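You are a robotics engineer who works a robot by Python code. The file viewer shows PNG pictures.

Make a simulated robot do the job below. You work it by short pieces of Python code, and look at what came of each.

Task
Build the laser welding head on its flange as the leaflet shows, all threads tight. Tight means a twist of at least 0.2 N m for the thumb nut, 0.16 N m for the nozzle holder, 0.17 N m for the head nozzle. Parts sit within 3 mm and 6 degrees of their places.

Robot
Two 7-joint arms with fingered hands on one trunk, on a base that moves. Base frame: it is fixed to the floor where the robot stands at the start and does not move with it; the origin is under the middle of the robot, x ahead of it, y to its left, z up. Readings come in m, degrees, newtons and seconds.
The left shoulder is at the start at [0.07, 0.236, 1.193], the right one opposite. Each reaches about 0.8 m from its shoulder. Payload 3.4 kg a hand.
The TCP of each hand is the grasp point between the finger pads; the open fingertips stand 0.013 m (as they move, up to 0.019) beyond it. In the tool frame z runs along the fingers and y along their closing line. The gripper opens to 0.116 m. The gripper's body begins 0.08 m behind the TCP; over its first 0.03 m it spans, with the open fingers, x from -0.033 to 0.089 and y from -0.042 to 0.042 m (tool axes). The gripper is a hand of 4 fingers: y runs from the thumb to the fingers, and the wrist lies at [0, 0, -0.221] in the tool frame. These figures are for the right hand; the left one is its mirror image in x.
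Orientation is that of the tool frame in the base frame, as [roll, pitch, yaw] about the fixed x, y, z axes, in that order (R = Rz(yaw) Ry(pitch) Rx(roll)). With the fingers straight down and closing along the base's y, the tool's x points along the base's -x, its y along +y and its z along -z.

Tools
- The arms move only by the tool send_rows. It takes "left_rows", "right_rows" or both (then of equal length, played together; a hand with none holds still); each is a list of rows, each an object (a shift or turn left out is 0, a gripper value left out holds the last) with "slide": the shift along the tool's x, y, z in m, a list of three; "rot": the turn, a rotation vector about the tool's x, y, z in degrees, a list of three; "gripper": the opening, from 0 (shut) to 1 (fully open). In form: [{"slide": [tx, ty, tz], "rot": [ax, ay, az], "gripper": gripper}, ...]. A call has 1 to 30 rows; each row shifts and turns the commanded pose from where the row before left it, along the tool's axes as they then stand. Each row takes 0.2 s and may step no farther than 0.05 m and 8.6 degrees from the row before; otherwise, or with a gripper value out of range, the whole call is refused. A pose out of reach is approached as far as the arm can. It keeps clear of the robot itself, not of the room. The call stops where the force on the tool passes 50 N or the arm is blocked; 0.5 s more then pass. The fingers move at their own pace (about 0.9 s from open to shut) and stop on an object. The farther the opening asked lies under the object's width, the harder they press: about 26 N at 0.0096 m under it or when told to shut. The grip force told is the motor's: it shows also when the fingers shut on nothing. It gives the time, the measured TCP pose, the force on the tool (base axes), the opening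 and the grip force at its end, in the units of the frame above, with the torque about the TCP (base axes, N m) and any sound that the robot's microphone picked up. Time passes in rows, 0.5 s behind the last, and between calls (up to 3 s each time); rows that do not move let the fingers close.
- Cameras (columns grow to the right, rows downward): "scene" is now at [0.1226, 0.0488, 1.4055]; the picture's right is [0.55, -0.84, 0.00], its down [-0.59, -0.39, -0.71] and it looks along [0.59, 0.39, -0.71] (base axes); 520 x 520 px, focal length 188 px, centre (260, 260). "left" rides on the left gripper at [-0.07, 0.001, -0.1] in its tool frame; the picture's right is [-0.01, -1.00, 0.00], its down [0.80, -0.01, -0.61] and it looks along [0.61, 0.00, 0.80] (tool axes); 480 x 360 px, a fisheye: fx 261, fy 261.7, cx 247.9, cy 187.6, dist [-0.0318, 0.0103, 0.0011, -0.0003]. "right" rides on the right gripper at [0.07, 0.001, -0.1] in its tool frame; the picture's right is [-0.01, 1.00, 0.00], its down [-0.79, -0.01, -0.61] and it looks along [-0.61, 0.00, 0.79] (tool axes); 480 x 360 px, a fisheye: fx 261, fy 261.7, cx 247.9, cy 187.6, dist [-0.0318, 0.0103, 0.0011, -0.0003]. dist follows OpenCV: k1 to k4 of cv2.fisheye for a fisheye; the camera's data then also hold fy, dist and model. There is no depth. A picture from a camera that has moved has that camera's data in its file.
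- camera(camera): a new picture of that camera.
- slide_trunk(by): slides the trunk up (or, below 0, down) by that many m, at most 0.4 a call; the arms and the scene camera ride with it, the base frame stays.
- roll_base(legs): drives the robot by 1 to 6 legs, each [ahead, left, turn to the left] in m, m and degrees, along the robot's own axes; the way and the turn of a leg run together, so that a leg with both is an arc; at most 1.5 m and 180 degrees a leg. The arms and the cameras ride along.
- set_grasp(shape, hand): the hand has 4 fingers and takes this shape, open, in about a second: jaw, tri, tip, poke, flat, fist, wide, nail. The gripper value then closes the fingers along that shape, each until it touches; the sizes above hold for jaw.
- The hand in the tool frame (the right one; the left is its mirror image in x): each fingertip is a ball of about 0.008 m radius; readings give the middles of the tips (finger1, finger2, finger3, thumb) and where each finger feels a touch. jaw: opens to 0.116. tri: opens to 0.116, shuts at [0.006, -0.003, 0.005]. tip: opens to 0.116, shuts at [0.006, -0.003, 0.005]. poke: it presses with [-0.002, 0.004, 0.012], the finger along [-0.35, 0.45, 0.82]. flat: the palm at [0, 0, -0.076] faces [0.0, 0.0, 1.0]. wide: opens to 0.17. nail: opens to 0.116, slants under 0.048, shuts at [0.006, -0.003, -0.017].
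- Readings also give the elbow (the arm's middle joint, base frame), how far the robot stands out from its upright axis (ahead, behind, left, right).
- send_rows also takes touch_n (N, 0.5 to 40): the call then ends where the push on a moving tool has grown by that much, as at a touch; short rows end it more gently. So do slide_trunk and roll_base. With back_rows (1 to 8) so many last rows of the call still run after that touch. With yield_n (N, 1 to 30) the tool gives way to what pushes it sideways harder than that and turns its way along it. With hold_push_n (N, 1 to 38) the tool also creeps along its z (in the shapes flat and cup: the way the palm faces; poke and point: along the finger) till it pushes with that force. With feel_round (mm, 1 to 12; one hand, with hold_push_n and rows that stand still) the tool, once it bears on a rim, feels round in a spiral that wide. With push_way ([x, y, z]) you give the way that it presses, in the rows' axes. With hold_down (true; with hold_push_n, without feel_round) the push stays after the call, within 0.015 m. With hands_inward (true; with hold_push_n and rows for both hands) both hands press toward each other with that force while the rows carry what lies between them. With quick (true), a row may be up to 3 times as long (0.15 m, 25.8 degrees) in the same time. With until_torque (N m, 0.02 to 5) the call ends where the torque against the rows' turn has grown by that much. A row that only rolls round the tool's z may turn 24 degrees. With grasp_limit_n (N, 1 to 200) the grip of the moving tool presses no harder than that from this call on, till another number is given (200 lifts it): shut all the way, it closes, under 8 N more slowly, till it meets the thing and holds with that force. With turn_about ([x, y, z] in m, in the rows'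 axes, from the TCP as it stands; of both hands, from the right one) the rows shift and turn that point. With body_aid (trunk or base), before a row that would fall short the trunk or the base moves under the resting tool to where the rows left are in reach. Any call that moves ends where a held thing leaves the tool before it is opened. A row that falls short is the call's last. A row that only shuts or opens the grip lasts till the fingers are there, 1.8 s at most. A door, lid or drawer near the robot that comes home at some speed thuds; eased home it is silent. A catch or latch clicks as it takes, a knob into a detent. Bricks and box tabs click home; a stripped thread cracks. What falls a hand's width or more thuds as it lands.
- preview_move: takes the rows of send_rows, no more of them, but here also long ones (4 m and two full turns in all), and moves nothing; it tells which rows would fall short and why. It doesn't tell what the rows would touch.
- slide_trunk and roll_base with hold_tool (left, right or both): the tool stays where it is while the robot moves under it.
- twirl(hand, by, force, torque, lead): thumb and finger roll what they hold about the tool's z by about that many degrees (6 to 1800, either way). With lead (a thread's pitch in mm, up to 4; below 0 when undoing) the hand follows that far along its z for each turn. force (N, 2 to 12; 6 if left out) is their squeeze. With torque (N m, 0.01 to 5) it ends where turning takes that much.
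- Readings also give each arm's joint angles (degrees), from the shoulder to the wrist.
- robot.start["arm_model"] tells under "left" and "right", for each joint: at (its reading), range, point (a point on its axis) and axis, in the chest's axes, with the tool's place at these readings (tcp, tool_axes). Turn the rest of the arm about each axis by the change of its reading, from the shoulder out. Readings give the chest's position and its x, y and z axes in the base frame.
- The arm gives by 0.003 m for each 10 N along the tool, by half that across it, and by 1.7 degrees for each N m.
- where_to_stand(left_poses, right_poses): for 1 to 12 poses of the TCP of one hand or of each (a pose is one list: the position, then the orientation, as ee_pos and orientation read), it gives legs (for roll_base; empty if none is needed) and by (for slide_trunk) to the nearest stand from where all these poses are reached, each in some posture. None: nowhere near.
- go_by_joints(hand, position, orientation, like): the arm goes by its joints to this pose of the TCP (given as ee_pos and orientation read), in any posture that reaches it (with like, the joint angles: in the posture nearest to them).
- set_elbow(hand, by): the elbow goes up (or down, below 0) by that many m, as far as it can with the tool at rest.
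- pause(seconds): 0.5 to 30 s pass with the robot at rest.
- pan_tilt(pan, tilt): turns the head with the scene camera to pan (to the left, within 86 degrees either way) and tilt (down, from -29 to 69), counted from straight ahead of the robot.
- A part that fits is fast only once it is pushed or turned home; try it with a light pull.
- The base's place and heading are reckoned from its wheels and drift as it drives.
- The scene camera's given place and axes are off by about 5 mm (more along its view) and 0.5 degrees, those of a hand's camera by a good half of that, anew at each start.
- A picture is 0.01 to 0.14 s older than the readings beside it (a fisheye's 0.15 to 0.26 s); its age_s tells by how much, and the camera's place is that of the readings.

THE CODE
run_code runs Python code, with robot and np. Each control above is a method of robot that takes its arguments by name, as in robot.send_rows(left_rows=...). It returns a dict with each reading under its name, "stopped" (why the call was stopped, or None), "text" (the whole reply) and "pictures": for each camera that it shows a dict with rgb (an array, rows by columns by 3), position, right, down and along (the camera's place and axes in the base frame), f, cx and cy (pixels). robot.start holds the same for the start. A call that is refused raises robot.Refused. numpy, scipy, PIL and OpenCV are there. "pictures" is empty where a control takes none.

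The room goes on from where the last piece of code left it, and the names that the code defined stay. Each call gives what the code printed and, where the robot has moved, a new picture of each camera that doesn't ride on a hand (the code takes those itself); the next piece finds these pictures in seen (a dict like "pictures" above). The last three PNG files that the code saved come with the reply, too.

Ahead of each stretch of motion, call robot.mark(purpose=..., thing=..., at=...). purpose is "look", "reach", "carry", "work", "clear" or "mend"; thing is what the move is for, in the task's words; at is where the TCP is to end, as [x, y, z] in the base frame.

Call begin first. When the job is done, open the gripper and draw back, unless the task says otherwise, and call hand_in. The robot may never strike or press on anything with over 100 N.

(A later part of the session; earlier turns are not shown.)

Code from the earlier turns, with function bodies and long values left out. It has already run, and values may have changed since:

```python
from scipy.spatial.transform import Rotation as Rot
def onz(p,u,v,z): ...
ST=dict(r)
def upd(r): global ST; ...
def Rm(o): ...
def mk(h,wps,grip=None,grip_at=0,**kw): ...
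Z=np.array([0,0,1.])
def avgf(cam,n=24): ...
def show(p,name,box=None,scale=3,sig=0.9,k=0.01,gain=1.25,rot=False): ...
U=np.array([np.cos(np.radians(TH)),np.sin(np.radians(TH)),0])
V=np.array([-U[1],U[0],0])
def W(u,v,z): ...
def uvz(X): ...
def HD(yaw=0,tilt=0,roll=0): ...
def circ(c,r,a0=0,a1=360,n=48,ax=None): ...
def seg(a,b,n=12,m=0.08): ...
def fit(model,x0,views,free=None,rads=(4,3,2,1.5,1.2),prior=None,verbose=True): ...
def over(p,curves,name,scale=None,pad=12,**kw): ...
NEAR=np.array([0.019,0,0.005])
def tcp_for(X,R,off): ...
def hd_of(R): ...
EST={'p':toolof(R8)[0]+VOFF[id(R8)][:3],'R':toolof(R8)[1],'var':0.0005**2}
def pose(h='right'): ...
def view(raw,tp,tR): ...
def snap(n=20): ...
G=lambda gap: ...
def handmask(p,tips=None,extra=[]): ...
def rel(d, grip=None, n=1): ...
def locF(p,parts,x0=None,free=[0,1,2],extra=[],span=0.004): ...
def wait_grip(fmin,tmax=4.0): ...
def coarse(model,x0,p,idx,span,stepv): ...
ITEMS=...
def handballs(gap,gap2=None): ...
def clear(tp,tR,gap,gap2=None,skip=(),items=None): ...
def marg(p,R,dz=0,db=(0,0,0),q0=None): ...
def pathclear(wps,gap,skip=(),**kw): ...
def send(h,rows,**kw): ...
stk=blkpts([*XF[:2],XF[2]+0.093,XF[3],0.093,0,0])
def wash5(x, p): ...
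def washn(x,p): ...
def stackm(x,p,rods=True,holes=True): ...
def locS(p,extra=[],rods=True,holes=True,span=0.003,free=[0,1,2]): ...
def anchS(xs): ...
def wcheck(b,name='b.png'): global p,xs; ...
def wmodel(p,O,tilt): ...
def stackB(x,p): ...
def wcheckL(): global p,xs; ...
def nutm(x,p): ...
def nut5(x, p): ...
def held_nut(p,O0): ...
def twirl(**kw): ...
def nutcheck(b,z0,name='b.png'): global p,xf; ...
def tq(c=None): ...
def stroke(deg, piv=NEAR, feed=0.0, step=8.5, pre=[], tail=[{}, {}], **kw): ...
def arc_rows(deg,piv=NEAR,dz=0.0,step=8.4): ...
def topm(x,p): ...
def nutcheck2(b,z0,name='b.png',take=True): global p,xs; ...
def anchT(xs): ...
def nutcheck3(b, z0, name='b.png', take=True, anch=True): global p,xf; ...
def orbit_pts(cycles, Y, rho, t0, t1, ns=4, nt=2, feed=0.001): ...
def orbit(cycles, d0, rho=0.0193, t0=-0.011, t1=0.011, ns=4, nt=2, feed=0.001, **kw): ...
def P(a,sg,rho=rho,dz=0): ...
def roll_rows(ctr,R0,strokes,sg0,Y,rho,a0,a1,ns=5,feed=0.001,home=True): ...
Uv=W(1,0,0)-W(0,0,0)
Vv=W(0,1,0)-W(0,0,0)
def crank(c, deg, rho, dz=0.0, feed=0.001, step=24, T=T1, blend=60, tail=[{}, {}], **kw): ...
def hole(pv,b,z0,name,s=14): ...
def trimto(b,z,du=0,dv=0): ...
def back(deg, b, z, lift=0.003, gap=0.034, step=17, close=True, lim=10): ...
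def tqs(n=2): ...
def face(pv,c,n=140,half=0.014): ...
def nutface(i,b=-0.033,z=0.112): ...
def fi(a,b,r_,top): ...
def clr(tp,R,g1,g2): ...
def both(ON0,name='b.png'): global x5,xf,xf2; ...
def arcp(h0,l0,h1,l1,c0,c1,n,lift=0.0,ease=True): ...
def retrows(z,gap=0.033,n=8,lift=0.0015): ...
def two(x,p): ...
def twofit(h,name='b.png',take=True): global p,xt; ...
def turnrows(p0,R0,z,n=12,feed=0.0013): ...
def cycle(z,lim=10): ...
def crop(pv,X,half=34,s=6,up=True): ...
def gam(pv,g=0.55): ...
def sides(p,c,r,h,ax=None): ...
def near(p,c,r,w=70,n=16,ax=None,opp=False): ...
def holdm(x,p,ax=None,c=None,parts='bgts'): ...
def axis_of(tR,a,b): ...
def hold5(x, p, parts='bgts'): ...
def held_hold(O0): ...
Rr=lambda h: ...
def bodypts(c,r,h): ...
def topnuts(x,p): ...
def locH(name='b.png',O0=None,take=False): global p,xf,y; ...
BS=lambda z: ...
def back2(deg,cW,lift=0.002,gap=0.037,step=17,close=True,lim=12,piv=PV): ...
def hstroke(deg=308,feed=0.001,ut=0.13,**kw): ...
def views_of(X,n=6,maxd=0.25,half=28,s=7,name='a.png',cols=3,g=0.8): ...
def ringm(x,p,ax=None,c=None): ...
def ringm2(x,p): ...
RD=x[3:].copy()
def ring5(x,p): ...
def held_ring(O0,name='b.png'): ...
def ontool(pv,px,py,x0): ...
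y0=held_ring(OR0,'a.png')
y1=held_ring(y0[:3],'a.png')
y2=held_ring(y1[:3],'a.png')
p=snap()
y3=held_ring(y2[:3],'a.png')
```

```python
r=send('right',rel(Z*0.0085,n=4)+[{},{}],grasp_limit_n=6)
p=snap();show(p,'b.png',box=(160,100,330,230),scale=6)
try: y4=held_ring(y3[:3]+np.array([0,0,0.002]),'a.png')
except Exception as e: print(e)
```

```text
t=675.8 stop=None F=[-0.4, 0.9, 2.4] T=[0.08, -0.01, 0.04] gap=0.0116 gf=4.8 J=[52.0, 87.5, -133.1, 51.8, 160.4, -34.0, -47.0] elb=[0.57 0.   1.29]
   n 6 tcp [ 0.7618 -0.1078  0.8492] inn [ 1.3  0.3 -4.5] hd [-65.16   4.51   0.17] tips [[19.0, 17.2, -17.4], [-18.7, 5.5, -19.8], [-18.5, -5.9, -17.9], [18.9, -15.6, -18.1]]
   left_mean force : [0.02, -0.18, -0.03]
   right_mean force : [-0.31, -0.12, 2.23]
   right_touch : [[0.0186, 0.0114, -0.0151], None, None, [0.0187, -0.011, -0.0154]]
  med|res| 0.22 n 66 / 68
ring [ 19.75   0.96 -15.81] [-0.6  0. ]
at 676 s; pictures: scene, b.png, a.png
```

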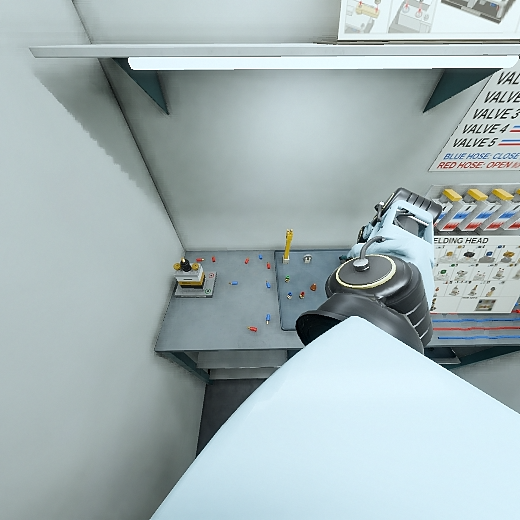

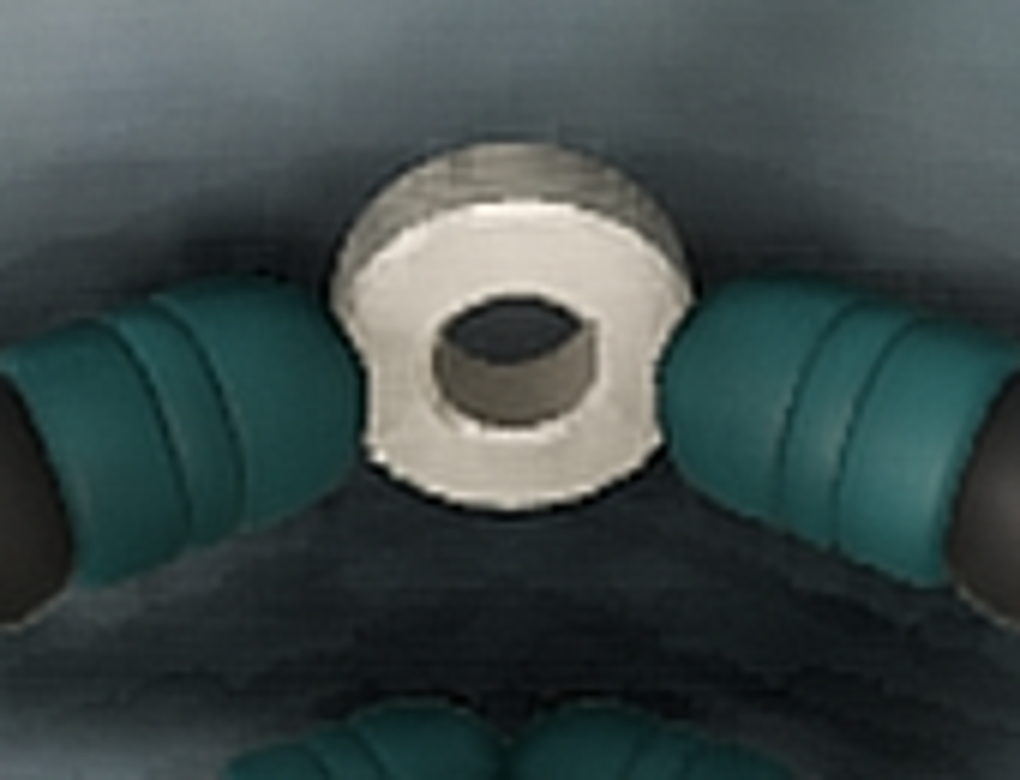

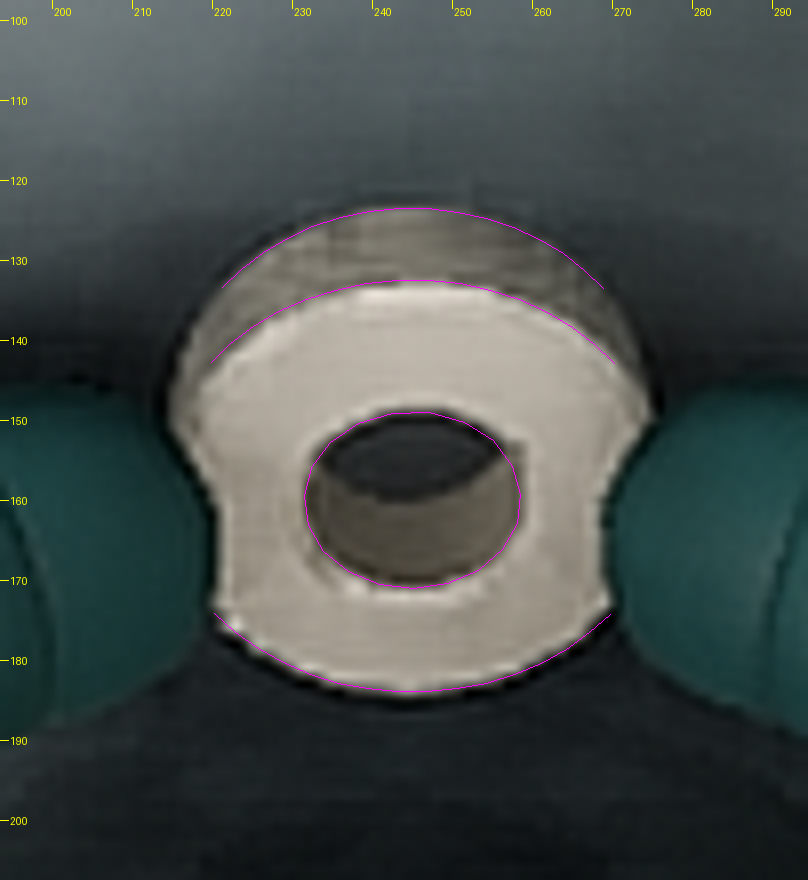

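```python
r=send('right',[{'gripper':G(0.031)}]+rel(-Z*0.004,n=5),touch_n=2.0)
print(ST['right_force'])
r=send('right',[{'gripper':0.0},{},{},{}],grasp_limit_n=1.5)
wait_grip(1.0,2)
p=snap();y0=held_ring(y0[:3],'a.png')
```

```text
t=677.1 stop=stopped in row 1 (right hand): the force on the tool changed by as much as was asked; the commanded pose now lies on the row's line, as far along as the tool got F=[1.0, 0.2, 0.0] T=[-0.03, 0.04, -0.01] gap=0.0318 gf=0.1 J=[52.0, 87.4, -133.2, 51.8, 160.4, -33.9, -47.0] elb=[0.57 0.01 1.29]
   n 6 tcp [ 0.7606 -0.109   0.8469] inn [-1.2 -1.2  1.6] hd [-65.2    4.56   0.13] tips [[18.2, 24.5, -16.8], [-18.6, 24.8, -17.7], [-18.8, -24.1, -16.8], [19.3, -23.7, -17.4]]
   stopped in row 1 (right hand) : the force on the tool changed by as much as was asked; the commanded pose now lies on the row's line, as far along as the tool got
[1.0, 0.2, 0.0]
t=678.6 stop=None F=[-0.1, 0.1, 1.0] T=[0.01, 0.01, -0.03] gap=0.0125 gf=2.2 J=[52.0, 87.4, -133.2, 51.7, 160.4, -33.9, -47.0] elb=[0.57 0.01 1.29]
   n 4 tcp [ 0.7606 -0.109   0.8469] inn [-0.1  0.   0.2] hd [-65.2    4.56   0.13] tips [[18.9, 20.1, -16.9], [-18.9, 6.2, -16.7], [-18.9, -7.1, -16.7], [18.6, -18.4, -16.8]]
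   left_mean force : [0.16, 0.09, 0.12]
   right_mean force : [-0.2, -0.06, 0.5]
   right_touch : [[0.0214, 0.0144, -0.0134], None, None, [0.0201, -0.0117, -0.0127]]
  grip 2.2 gap 0.0125 t 0.0 tips [[18.9, 20.1, -16.9], [-18.9, 6.2, -16.7], [-18.9, -7.1, -16.7], [18.6, -18.4, -16.8]] touch [[0.0214, 0.0144, -0.0134], None, None, [0.0201, -0.0117, -0.0127]] F [-0.1, 0.1, 1.0]
  med|res| 0.12 n 66 / 68
ring [ 20.1    1.28 -16.31] [-0.  0.]
at 679 s; pictures: scene, a.png
```

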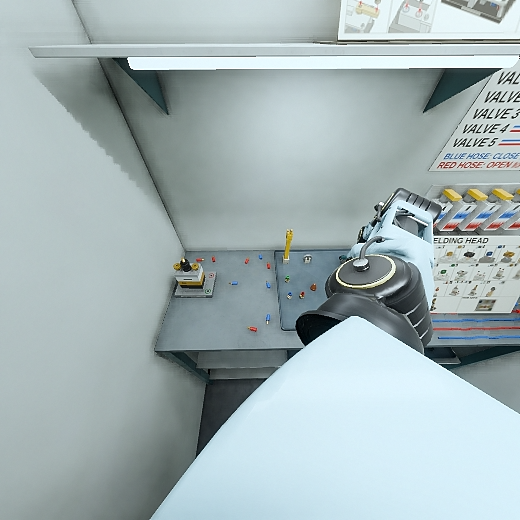

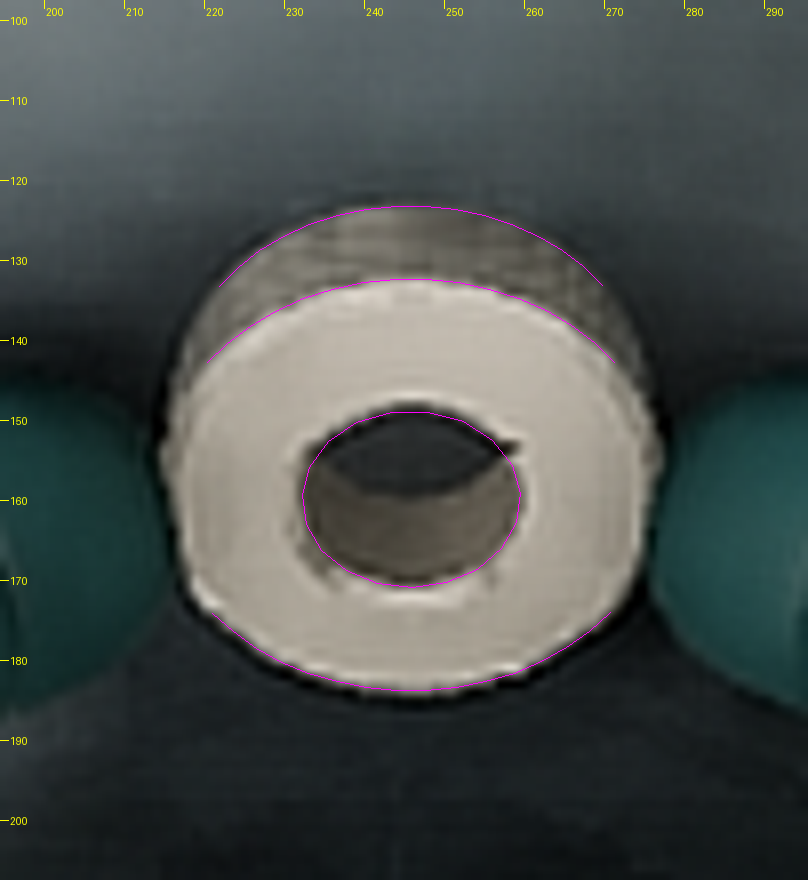

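```python
r=send('right',rel(Z*0.005,n=2))
ys=[]
p=snap();ys.append((ST['time'],held_ring(y0[:3],'a.png')))
for i in range(2):
    if not ST.get('right_touch'): break
    upd(robot.pause(seconds=1.0));print(ST['time'],ST['right_gripper_force'],ST.get('right_touch'),ST['right_fingertips'][0],ST['right_fingertips'][3])
    p=snap();ys.append((ST['time'],held_ring(ys[-1][1][:3],'b.png')))
```

```text
t=679.5 stop=None F=[-0.4, -0.4, 0.2] T=[0.02, -0.01, -0.02] gap=0.013 gf=1.5 J=[53.3, 88.8, -132.5, 53.0, 156.9, -34.1, -45.1] elb=[0.57 0.   1.3 ]
   n 2 tcp [ 0.7613 -0.1087  0.8523] inn [1.3 0.6 0.9] hd [-65.2    4.58   0.1 ] tips [[18.9, 18.8, -17.0], [-19.3, 7.3, -17.5], [-18.8, -7.8, -18.2], [19.5, -16.7, -17.9]]
   right_touch : [[0.0193, 0.0133, -0.0158], None, None, [0.0193, -0.0103, -0.0164]]
  med|res| 0.13 n 67 / 68
ring [ 20.24   1.46 -16.58] [-0.2  0. ]
680.5 1.6 [[0.0192, 0.0125, -0.0161], None, None, [0.0188, -0.0103, -0.0163]] [0.0189, 0.0188, -0.017] [0.0195, -0.0167, -0.0179]
  med|res| 0.13 n 66 / 68
ring [ 20.24   1.46 -16.59] [-0.2  0. ]
681.5 1.3 [[0.0196, 0.0127, -0.0161], None, None, [0.0189, -0.0109, -0.0164]] [0.0189, 0.0188, -0.017] [0.0195, -0.0167, -0.0179]
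  med|res| 0.13 n 66 / 68
ring [ 20.24   1.46 -16.58] [-0.2  0. ]
at 682 s; pictures: scene, a.png, b.png
```

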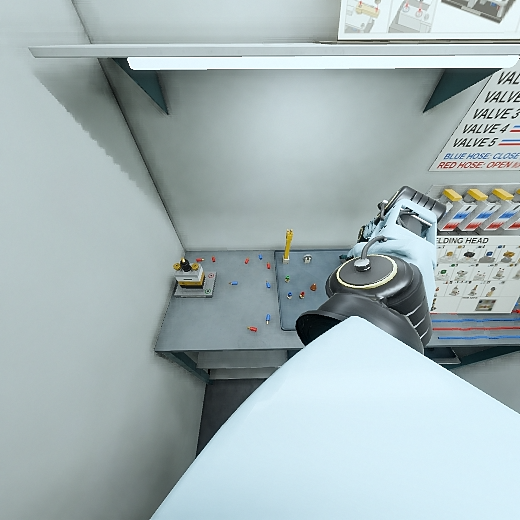

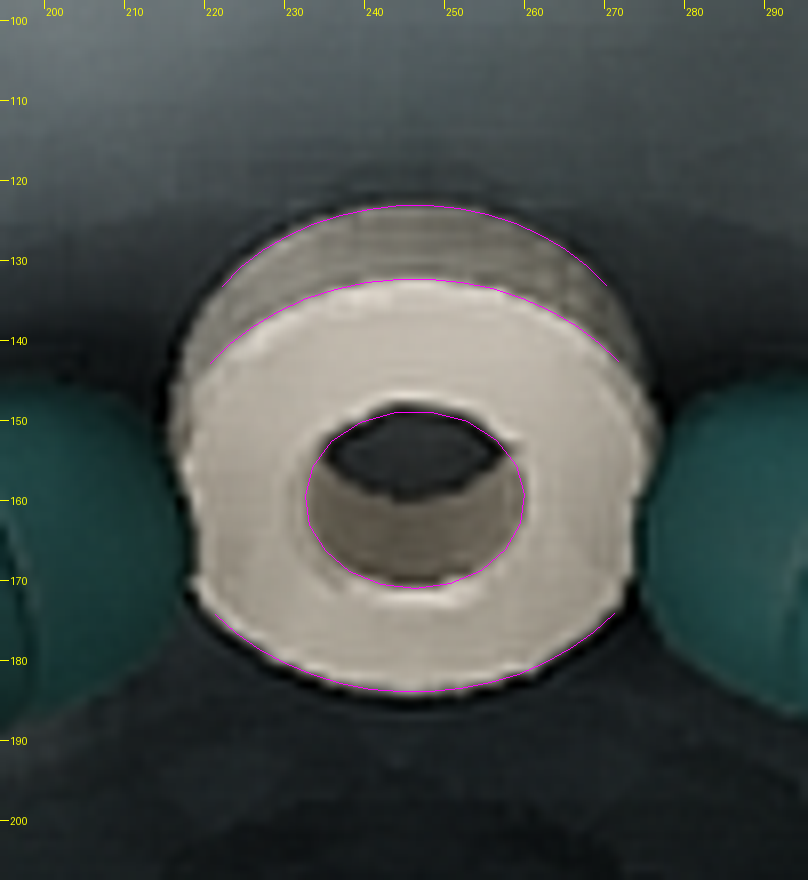

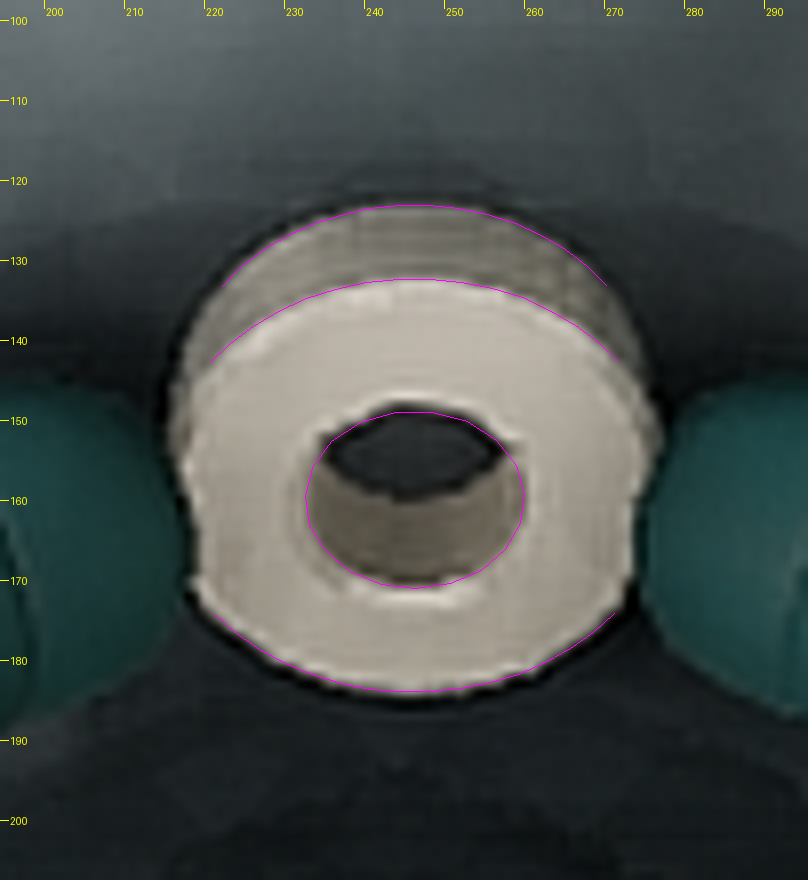

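```python
ITEMS.pop('ring',None)
ORg=ys[-1][1][:3].copy();p0,R0=pose()
hov=tcp_for(BS(0.1535+0.0072+0.006),R0,ORg)
wps=[(p0+Z*0.03,R0),(W(0.72,-0.03,0.93),R0),(W(0.68,0.20,0.98),R0),(W(0.675,0.44,1.06),R0),(hov+Z*0.015-Vv*0.02,R0),(hov,R0)]
print(pathclear(wps,0.026))
rows=mk('right',wps,step=0.03);o=robot.preview_move(right_rows=rows[:30])['text'];print(len(rows),o[:60])
if 'every row is in reach' in o and len(rows)<=30:
    robot.mark(purpose='carry',thing='ceramic ring',at=hov.tolist())
    r=send('right',(rows+[{},{}])[:30])
    p=snap();show(p,'a.png',scale=2.5);y=held_ring(ORg)
```

```text
('holderS', np.float64(3.1))
27 every row is in reach
right fingertips at the last pose, as 
t=686.0 stop=stopped in row 21 (right hand): the held thing left the tool; the commanded pose is now the measured one F=[-0.4, -0.2, 0.6] T=[0.03, 0.02, 0.03] gap=0.0023 gf=0.1 J=[50.6, 76.5, -60.3, 110.4, 76.4, -88.7, 57.8] elb=[0.6  0.06 1.28]
   n 29 tcp [0.6774 0.3404 1.0285] inn [  -3.5 -215.3  -14.3] hd [-65.21   4.58  -0.11] tips [[19.0, 12.8, -17.1], [-18.9, 6.2, -16.3], [-19.0, -7.5, -15.9], [18.5, -11.1, -16.3]]
   heard : thud
   stopped in row 21 (right hand) : the held thing left the tool; the commanded pose is now the measured one
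  med|res| 0.09 n 18 / 68
ring [ 18.31  -0.12 -13.97] [-3.3  0. ]
at 686 s; pictures: scene, a.png, b.png
```

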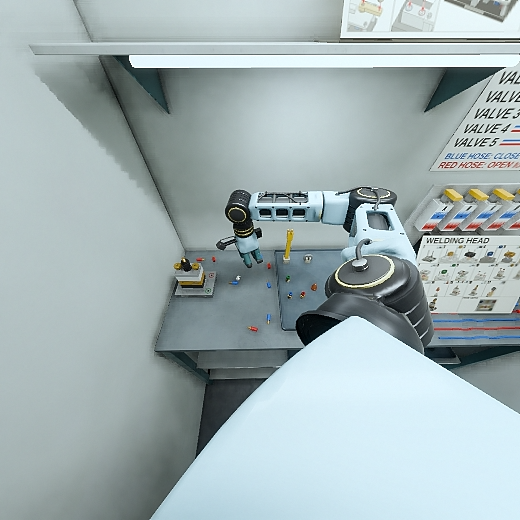

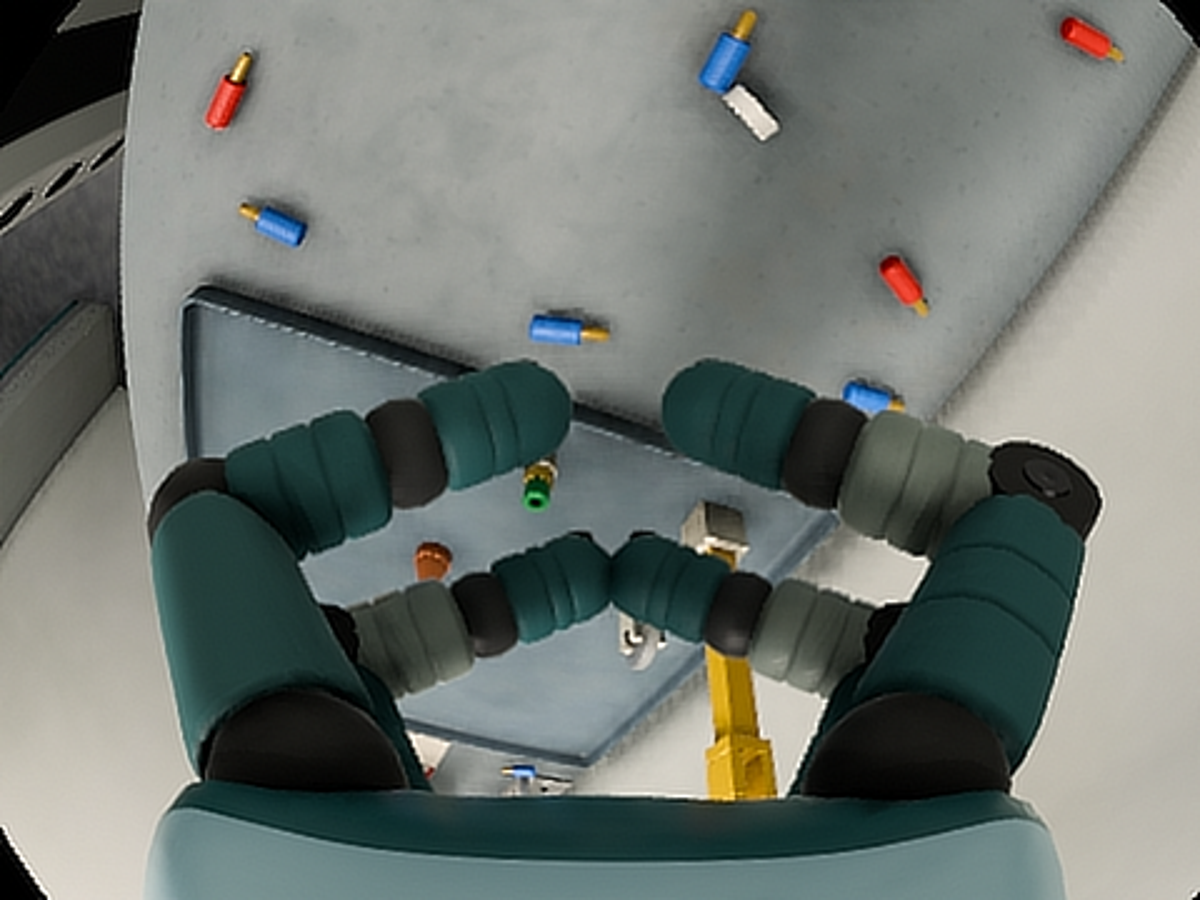

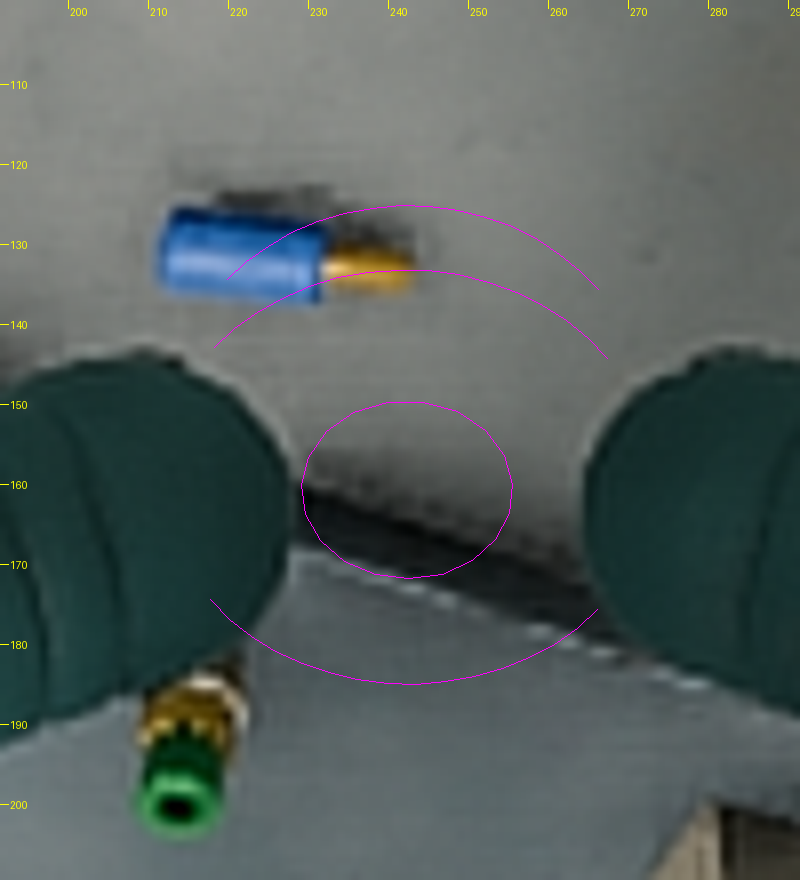

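```python
upd(robot.pause(seconds=0.5))
p=snap();show(p,'a.png',scale=2.5);show(p,'b.png',box=(260,0,340,70),scale=12)
ps_=avgf('scene',2);show(ps_,'c.png',box=(160,230,330,350),scale=7,gain=1)
```

```text
at 686 s; pictures: scene, a.png, b.png, c.png
```

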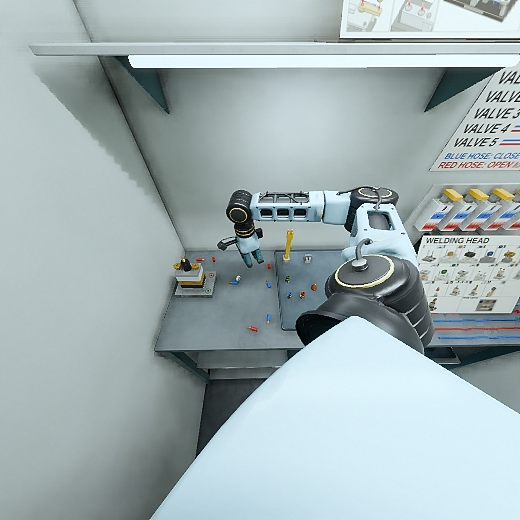

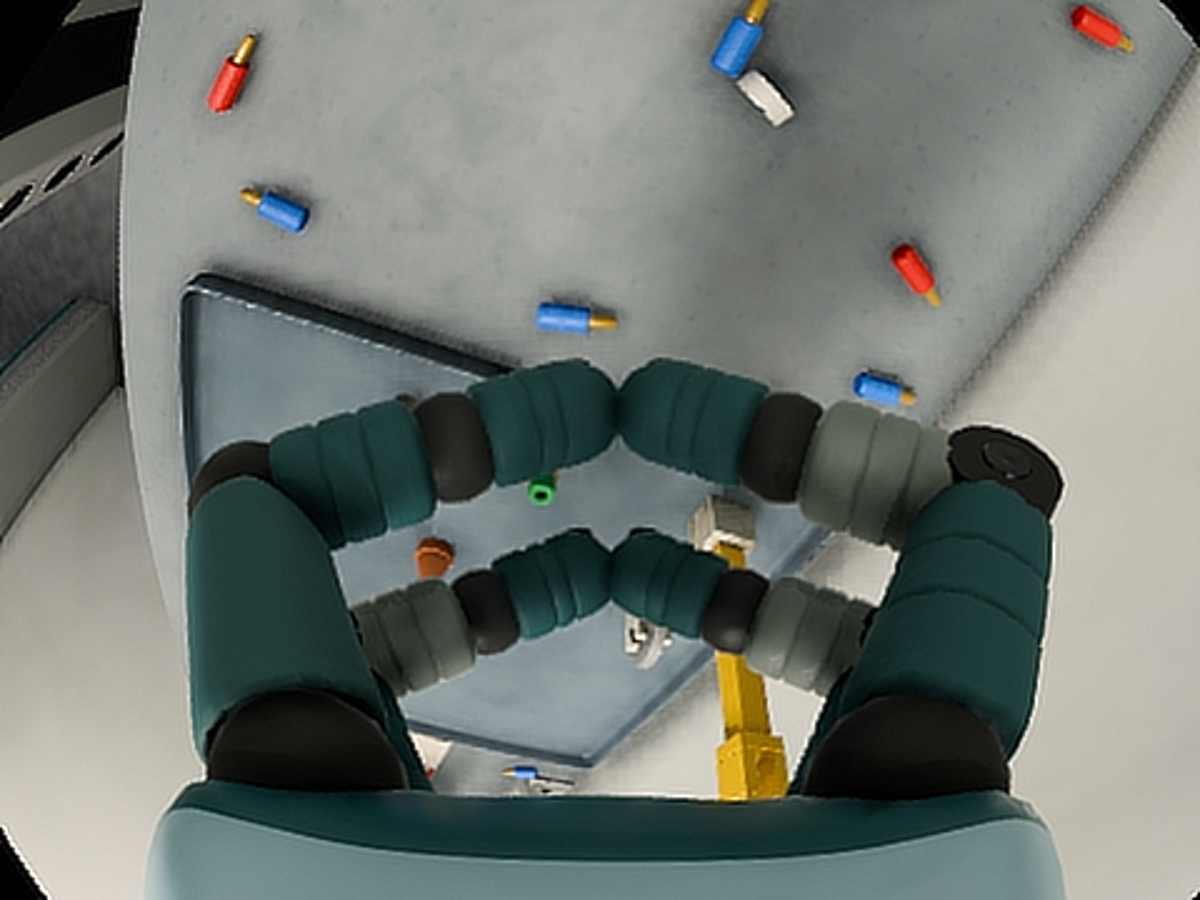

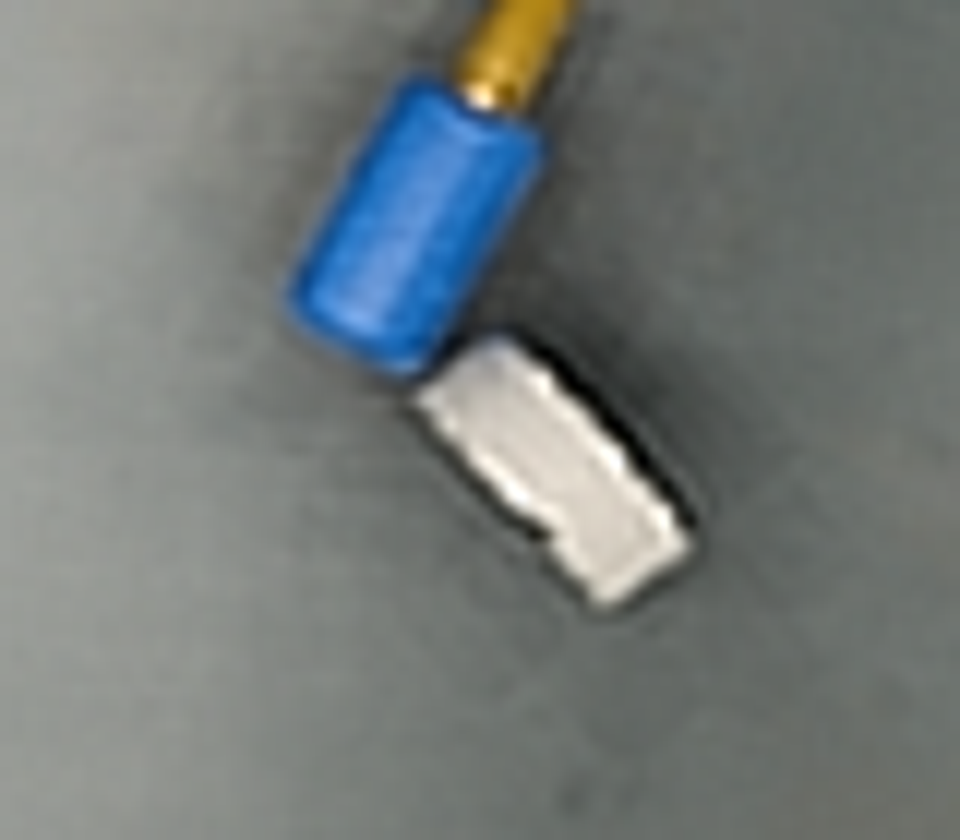

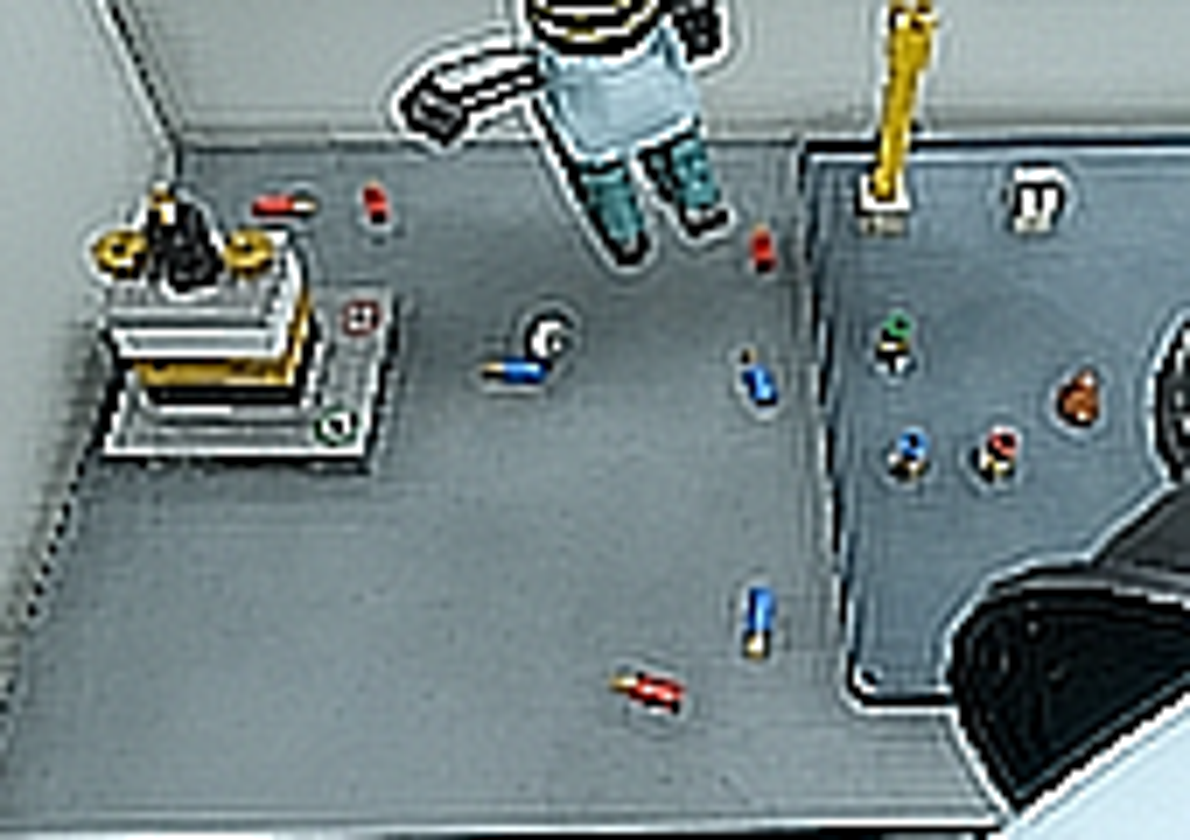

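```python
print(uvz(np.array(ST['right_ee_pos'])),uvz(EST['p']),hd_of(Rm(ST['right_orientation'])),hd_of(EST['R']))
EST['p']=np.array(ST['right_ee_pos']);EST['var']=0.001**2
p=view(p['raw'],*pose());pTop=p
ZT=0.8525
def edge_ring(x,p):
    # standing ring: centre u,v,z ; azimuth of its axis (deg)
    a=np.radians(x[3]);n=U*np.cos(a)+V*np.sin(a);A_=np.array([np.cross(Z,n),Z,n]).T
    c=W(*x[:3]);sg=np.sign(n@(p['position']-c));o=[]
    d=A_.T@(p['position']-c);az=np.degrees(np.arctan2(d[1],d[0]))
    for s in (-1,1): o.append(circ(c+n*s*0.0034,RD[0],az-75,az+75,20,A_))
    for s in (-1,1):
        e=c+RD[0]*(np.cos(np.radians(az+s*86))*A_[:,0]+np.sin(np.radians(az+s*86))*A_[:,1]);o.append(seg(e-n*0.0025,e+n*0.0025,6))
    return o
c0=uvz(onz(p,260+555/12,472/12,ZT+0.016));e0=uvz(onz(p,260+460/12,370/12,ZT+0.0125));e1=uvz(onz(p,260+648/12,577/12,ZT+0.0125));print(c0,e0,e1,np.linalg.norm(e1-e0))
az=np.degrees(np.arctan2(*(e1-e0)[1::-1]))+90;print(az)
xe=fit(edge_ring,np.array([*((e0+e1)/2)[:2],ZT+0.0121,az]),[p],free=[0,1,3],rads=(2,1.5,1.2));print(xe)
pl=[uvz(onz(p,260+a/12,b_/12,ZT+0.006)) for a,b_ in ((292,305),(415,375),(410,78),(545,150))];print(np.round(pl,4))
print('plug dia',np.linalg.norm(pl[0]-pl[1]),np.linalg.norm(pl[2]-pl[3]))
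over(p,edge_ring(xe,p),'b.png',pad=20)
for a,b_ in ((1098,28),(915,272),(880,388),(575,318),(280,210),(232,80)): print(uvz(onz(p,a/2.5,b_/2.5,ZT+0.006)).round(3))
```

```text
[0.67862896 0.3428788  1.0288    ] [0.67742842 0.34036363 1.02854523] (np.float64(-65.19999999999999), np.float64(4.6000000000000005), np.float64(-0.19935577308730085)) (np.float64(-65.21062368634142), np.float64(4.582223536593714), np.float64(-0.11312206019814873))
[0.71499057 0.40410845 0.8685    ] [0.70485918 0.40794066 0.865     ] [0.72727096 0.39972712 0.865     ] 0.023869441228364704
69.87297023973736
  med|res| 0.35 n 34 / 52
[ 0.71511294  0.40398618  0.8646     77.14591494]
[[0.6914 0.4062 0.8585]
 [0.7032 0.4055 0.8585]
 [0.6908 0.4287 0.8585]
 [0.7034 0.4286 0.8585]]
plug dia 0.011808473320028108 0.0125326363571837
[0.832 0.529 0.858]
[0.822 0.37  0.858]
[0.848 0.307 0.858]
[0.689 0.275 0.858]
[0.54  0.279 0.858]
[0.501 0.335 0.858]
at 686 s; pictures: b.png
```

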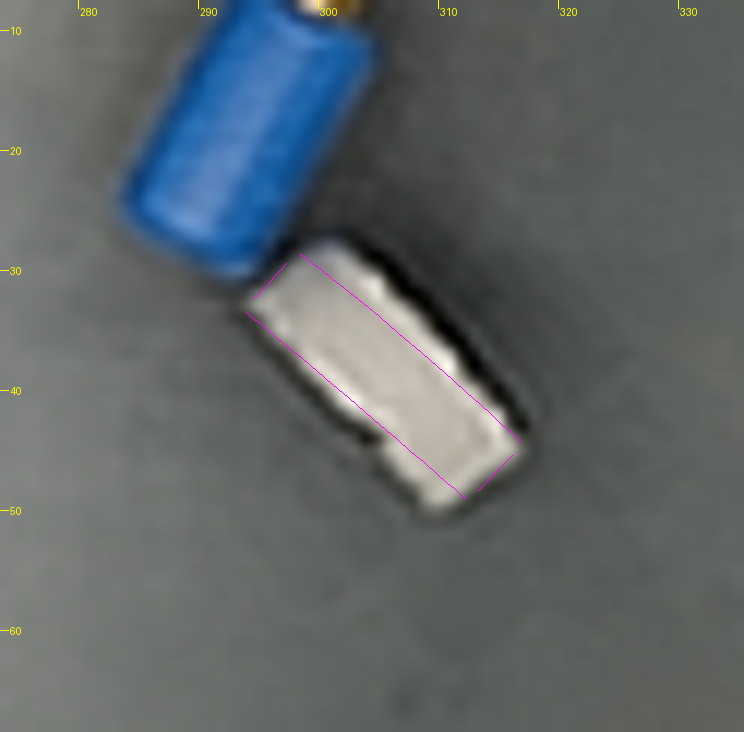

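```python
CE=np.array([0.7160,0.4038,ZT+0.0121]);AZ=70.0
ITEMS['plug']=[(0.6972,v_,0.003,ZT+0.012) for v_ in np.linspace(0.409,0.44,12)]
ITEMS['plug2']=[(u_,0.275,0.006,ZT+0.012) for u_ in np.linspace(0.675,0.71,6)]
ITEMS['table']=[(0.7,0.4,0.3,ZT)]
ITEMS['rimL']=[(u_,0.235,0.002,0.869) for u_ in np.linspace(0.5,0.87,100)]
def Rring(az,lean,psi):
    n=U*np.cos(np.radians(az))+V*np.sin(np.radians(az));return Rot.from_rotvec(n*np.radians(psi)).as_matrix()@HD(az,lean)
Rg=Rring(AZ,45,19)
def gpos(C,R,off=0.0038): # pinch middle, off the ring's centre toward the hand's roll-up direction
    y_=R[:,1];n=np.cross(y_,Z);n/=np.linalg.norm(n);up=np.cross(n,y_);up*=np.sign(up[2]);return W(*C)+up*off
g=gpos(CE,Rg);tg=tcp_for(g,Rg,NEAR)
for gp in (0.033,0.024):
    hb=handballs(gp);print(gp,clear(tg,Rg,gp),[(uvz(tg+Rg@np.array([0.019,s*(gp/2+0.008),0.005]))-[0,0,ZT]).round(4) for s in (1,-1)])
print(marg(tg,Rg,q0=[40,70,-75,80,80,-40,-90]))
p0,R0=pose();pre=tg+Z*0.032-(U*np.cos(np.radians(AZ))+V*np.sin(np.radians(AZ)))*0.005
wps=[(W(0.68,0.36,0.99),HD(0,15)),(pre+Z*0.03-Uv*0.015,Rring(60,40,10)),(pre,Rg)]
print(pathclear(wps,0.05));rows=mk('right',wps);print(len(rows),robot.preview_move(right_rows=rows)['text'][:80])
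# placing check
Rpl=HD(AZ-180,-45);tpl=tcp_for(BS(0.150),Rpl,NEAR);print(clear(tpl,Rpl,0.024,0.0,skip=('table',)),marg(tpl,Rpl,q0=[55,35,-55,70,70,-60,100]))
```

```text
0.033 [('table', np.float64(-0.3)), ('plug', np.float64(3.7))] [array([0.6954, 0.4113, 0.0237]), array([0.7389, 0.3955, 0.0077])]
0.024 [('table', np.float64(1.2)), ('plug', np.float64(2.2))] [array([0.6994, 0.4098, 0.0222]), array([0.7349, 0.3969, 0.0092])]
(42, array([  -6.,   42.,   -1.,   81.,   87.,  -47., -130.]))
('table', np.float64(28.9))
21 every row is in reach
right fingertips at the last pose, as now bent (base frame
[('nutR', np.float64(3.1)), ('holderS', np.float64(5.9))] (35, array([ 18.,  44., -25., 109.,  39., -59., 103.]))
at 686 s; pictures: scene
```

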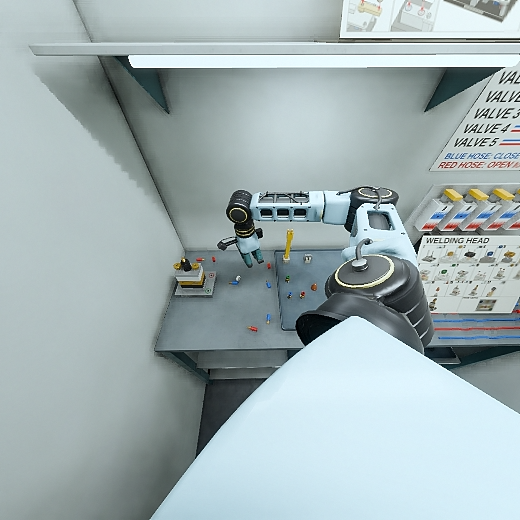

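```python
Rg=Rring(AZ,45,17);g=gpos(CE,Rg,0.0045);tg=tcp_for(g,Rg,NEAR)
nA=U*np.cos(np.radians(AZ))+V*np.sin(np.radians(AZ))
pre=tg+Z*0.022-nA*0.010
wps=[(W(0.68,0.36,0.99),HD(0,15)),(pre+Z*0.035-Uv*0.015,Rring(60,40,10)),(pre,Rg)]
robot.mark(purpose='mend',thing='ceramic ring',at=pre.tolist())
upd(robot.set_grasp(shape='tip',hand='right'))
r=send('right',mk('right',wps,grip=G(0.032),grip_at=0)+[{},{}],grasp_limit_n=12)
p=snap();show(p,'a.png',scale=2.5);show(p,'b.png',box=(190,70,300,170),scale=8)
```

```text
t=693.0 stop=None F=[-0.4, -0.4, -0.3] T=[-0.01, 0.0, 0.01] gap=0.0315 gf=0.1 J=[22.1, 76.3, -61.5, 88.6, 142.2, -17.6, -148.5] elb=[0.58 0.04 1.25]
   n 23 tcp [0.7212 0.4001 0.9067] inn [-1.  -2.4 -0.8] hd [53.83 42.26 16.96] tips [[19.3, 23.7, 4.1], [-19.7, 24.1, 4.7], [-18.9, -23.9, 4.8], [18.8, -24.3, 4.8]]
   left_mean force : [0.0, -0.13, 0.19]
   right_mean force : [-0.09, 0.21, -0.06]
at 693 s; pictures: scene, a.png, b.png
```

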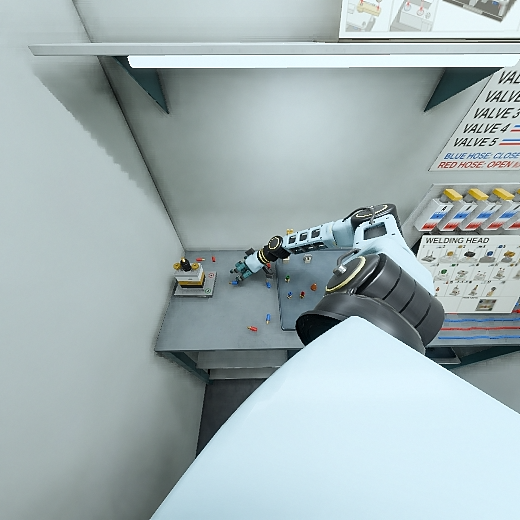

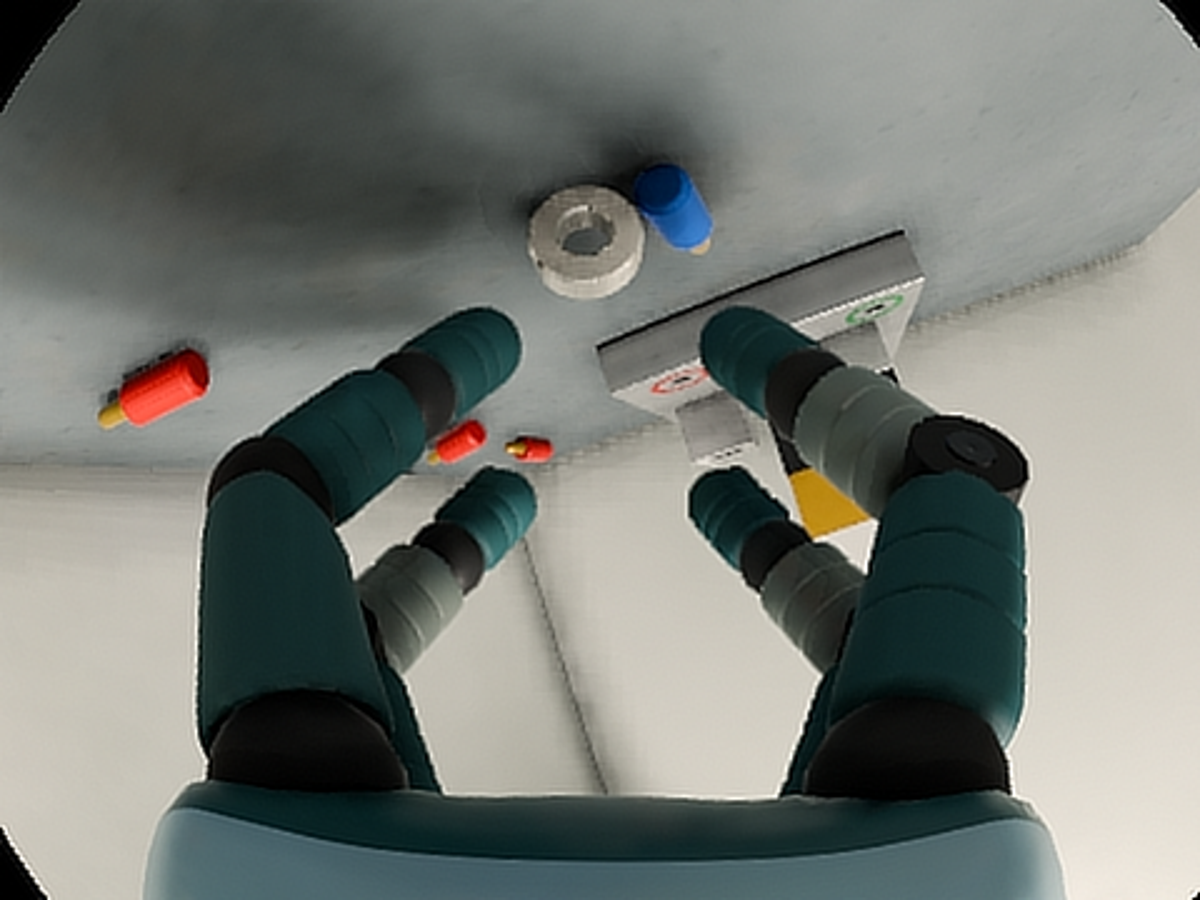

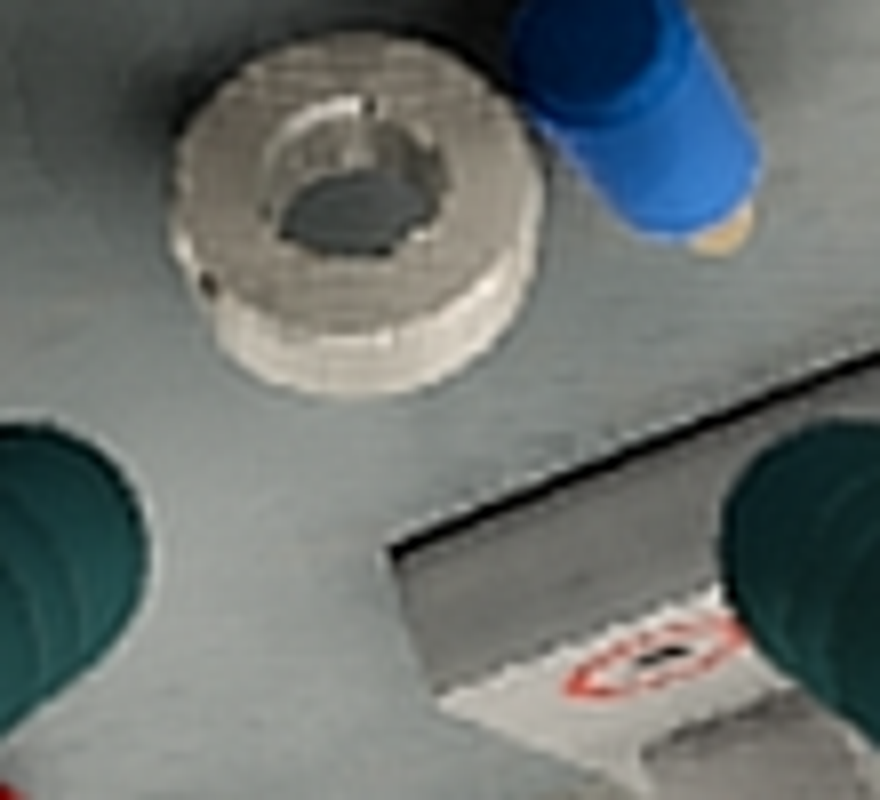

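```python
def face_ring(x,p):
    a=np.radians(x[3]);n=U*np.cos(a)+V*np.sin(a);A_=np.array([np.cross(Z,n),Z,n]).T
    c=W(*x[:3]);sg=np.sign(n@(p['position']-c));d=A_.T@(p['position']-c);az=np.degrees(np.arctan2(d[1],d[0]))
    return [circ(c+n*sg*0.0032,RD[0],az+100,az+260,30,A_),circ(c-n*sg*0.0032,RD[0],az-80,az+80,30,A_),circ(c+n*sg*0.0033,RD[0]-0.0002,az-50,az+50,14,A_),
            circ(c+n*sg*0.003,RD[1],az-45,az+45,8,A_),circ(c-n*sg*0.003,RD[1],az+135,az+225,8,A_)]
p['mask']=handmask(p)
x=coarse(face_ring,np.array([*CE,AZ]),p,[0,1,2],[0.003,0.004,0.002],[0.0005]*3)
x=fit(face_ring,x,[p],free=[0,1,2,3],rads=(2,1.5,1.2),prior=lambda y:np.array([(y[2]-CE[2])*500,(y[3]-AZ)*0.1]));print(x,(x[:3]-CE)*1e3)
over(p,face_ring(x,p),'b.png',pad=15)
xs_=x.copy()
xf=locF(p,['ports'],extra=[stk],span=0.003) if False else None
```

```text
med|res| 0.16 n 80 / 90
[ 0.71409832  0.40415219  0.86266689 69.89281076] [-1.9016849   0.35218845 -1.93311166]
at 693 s; pictures: b.png
```

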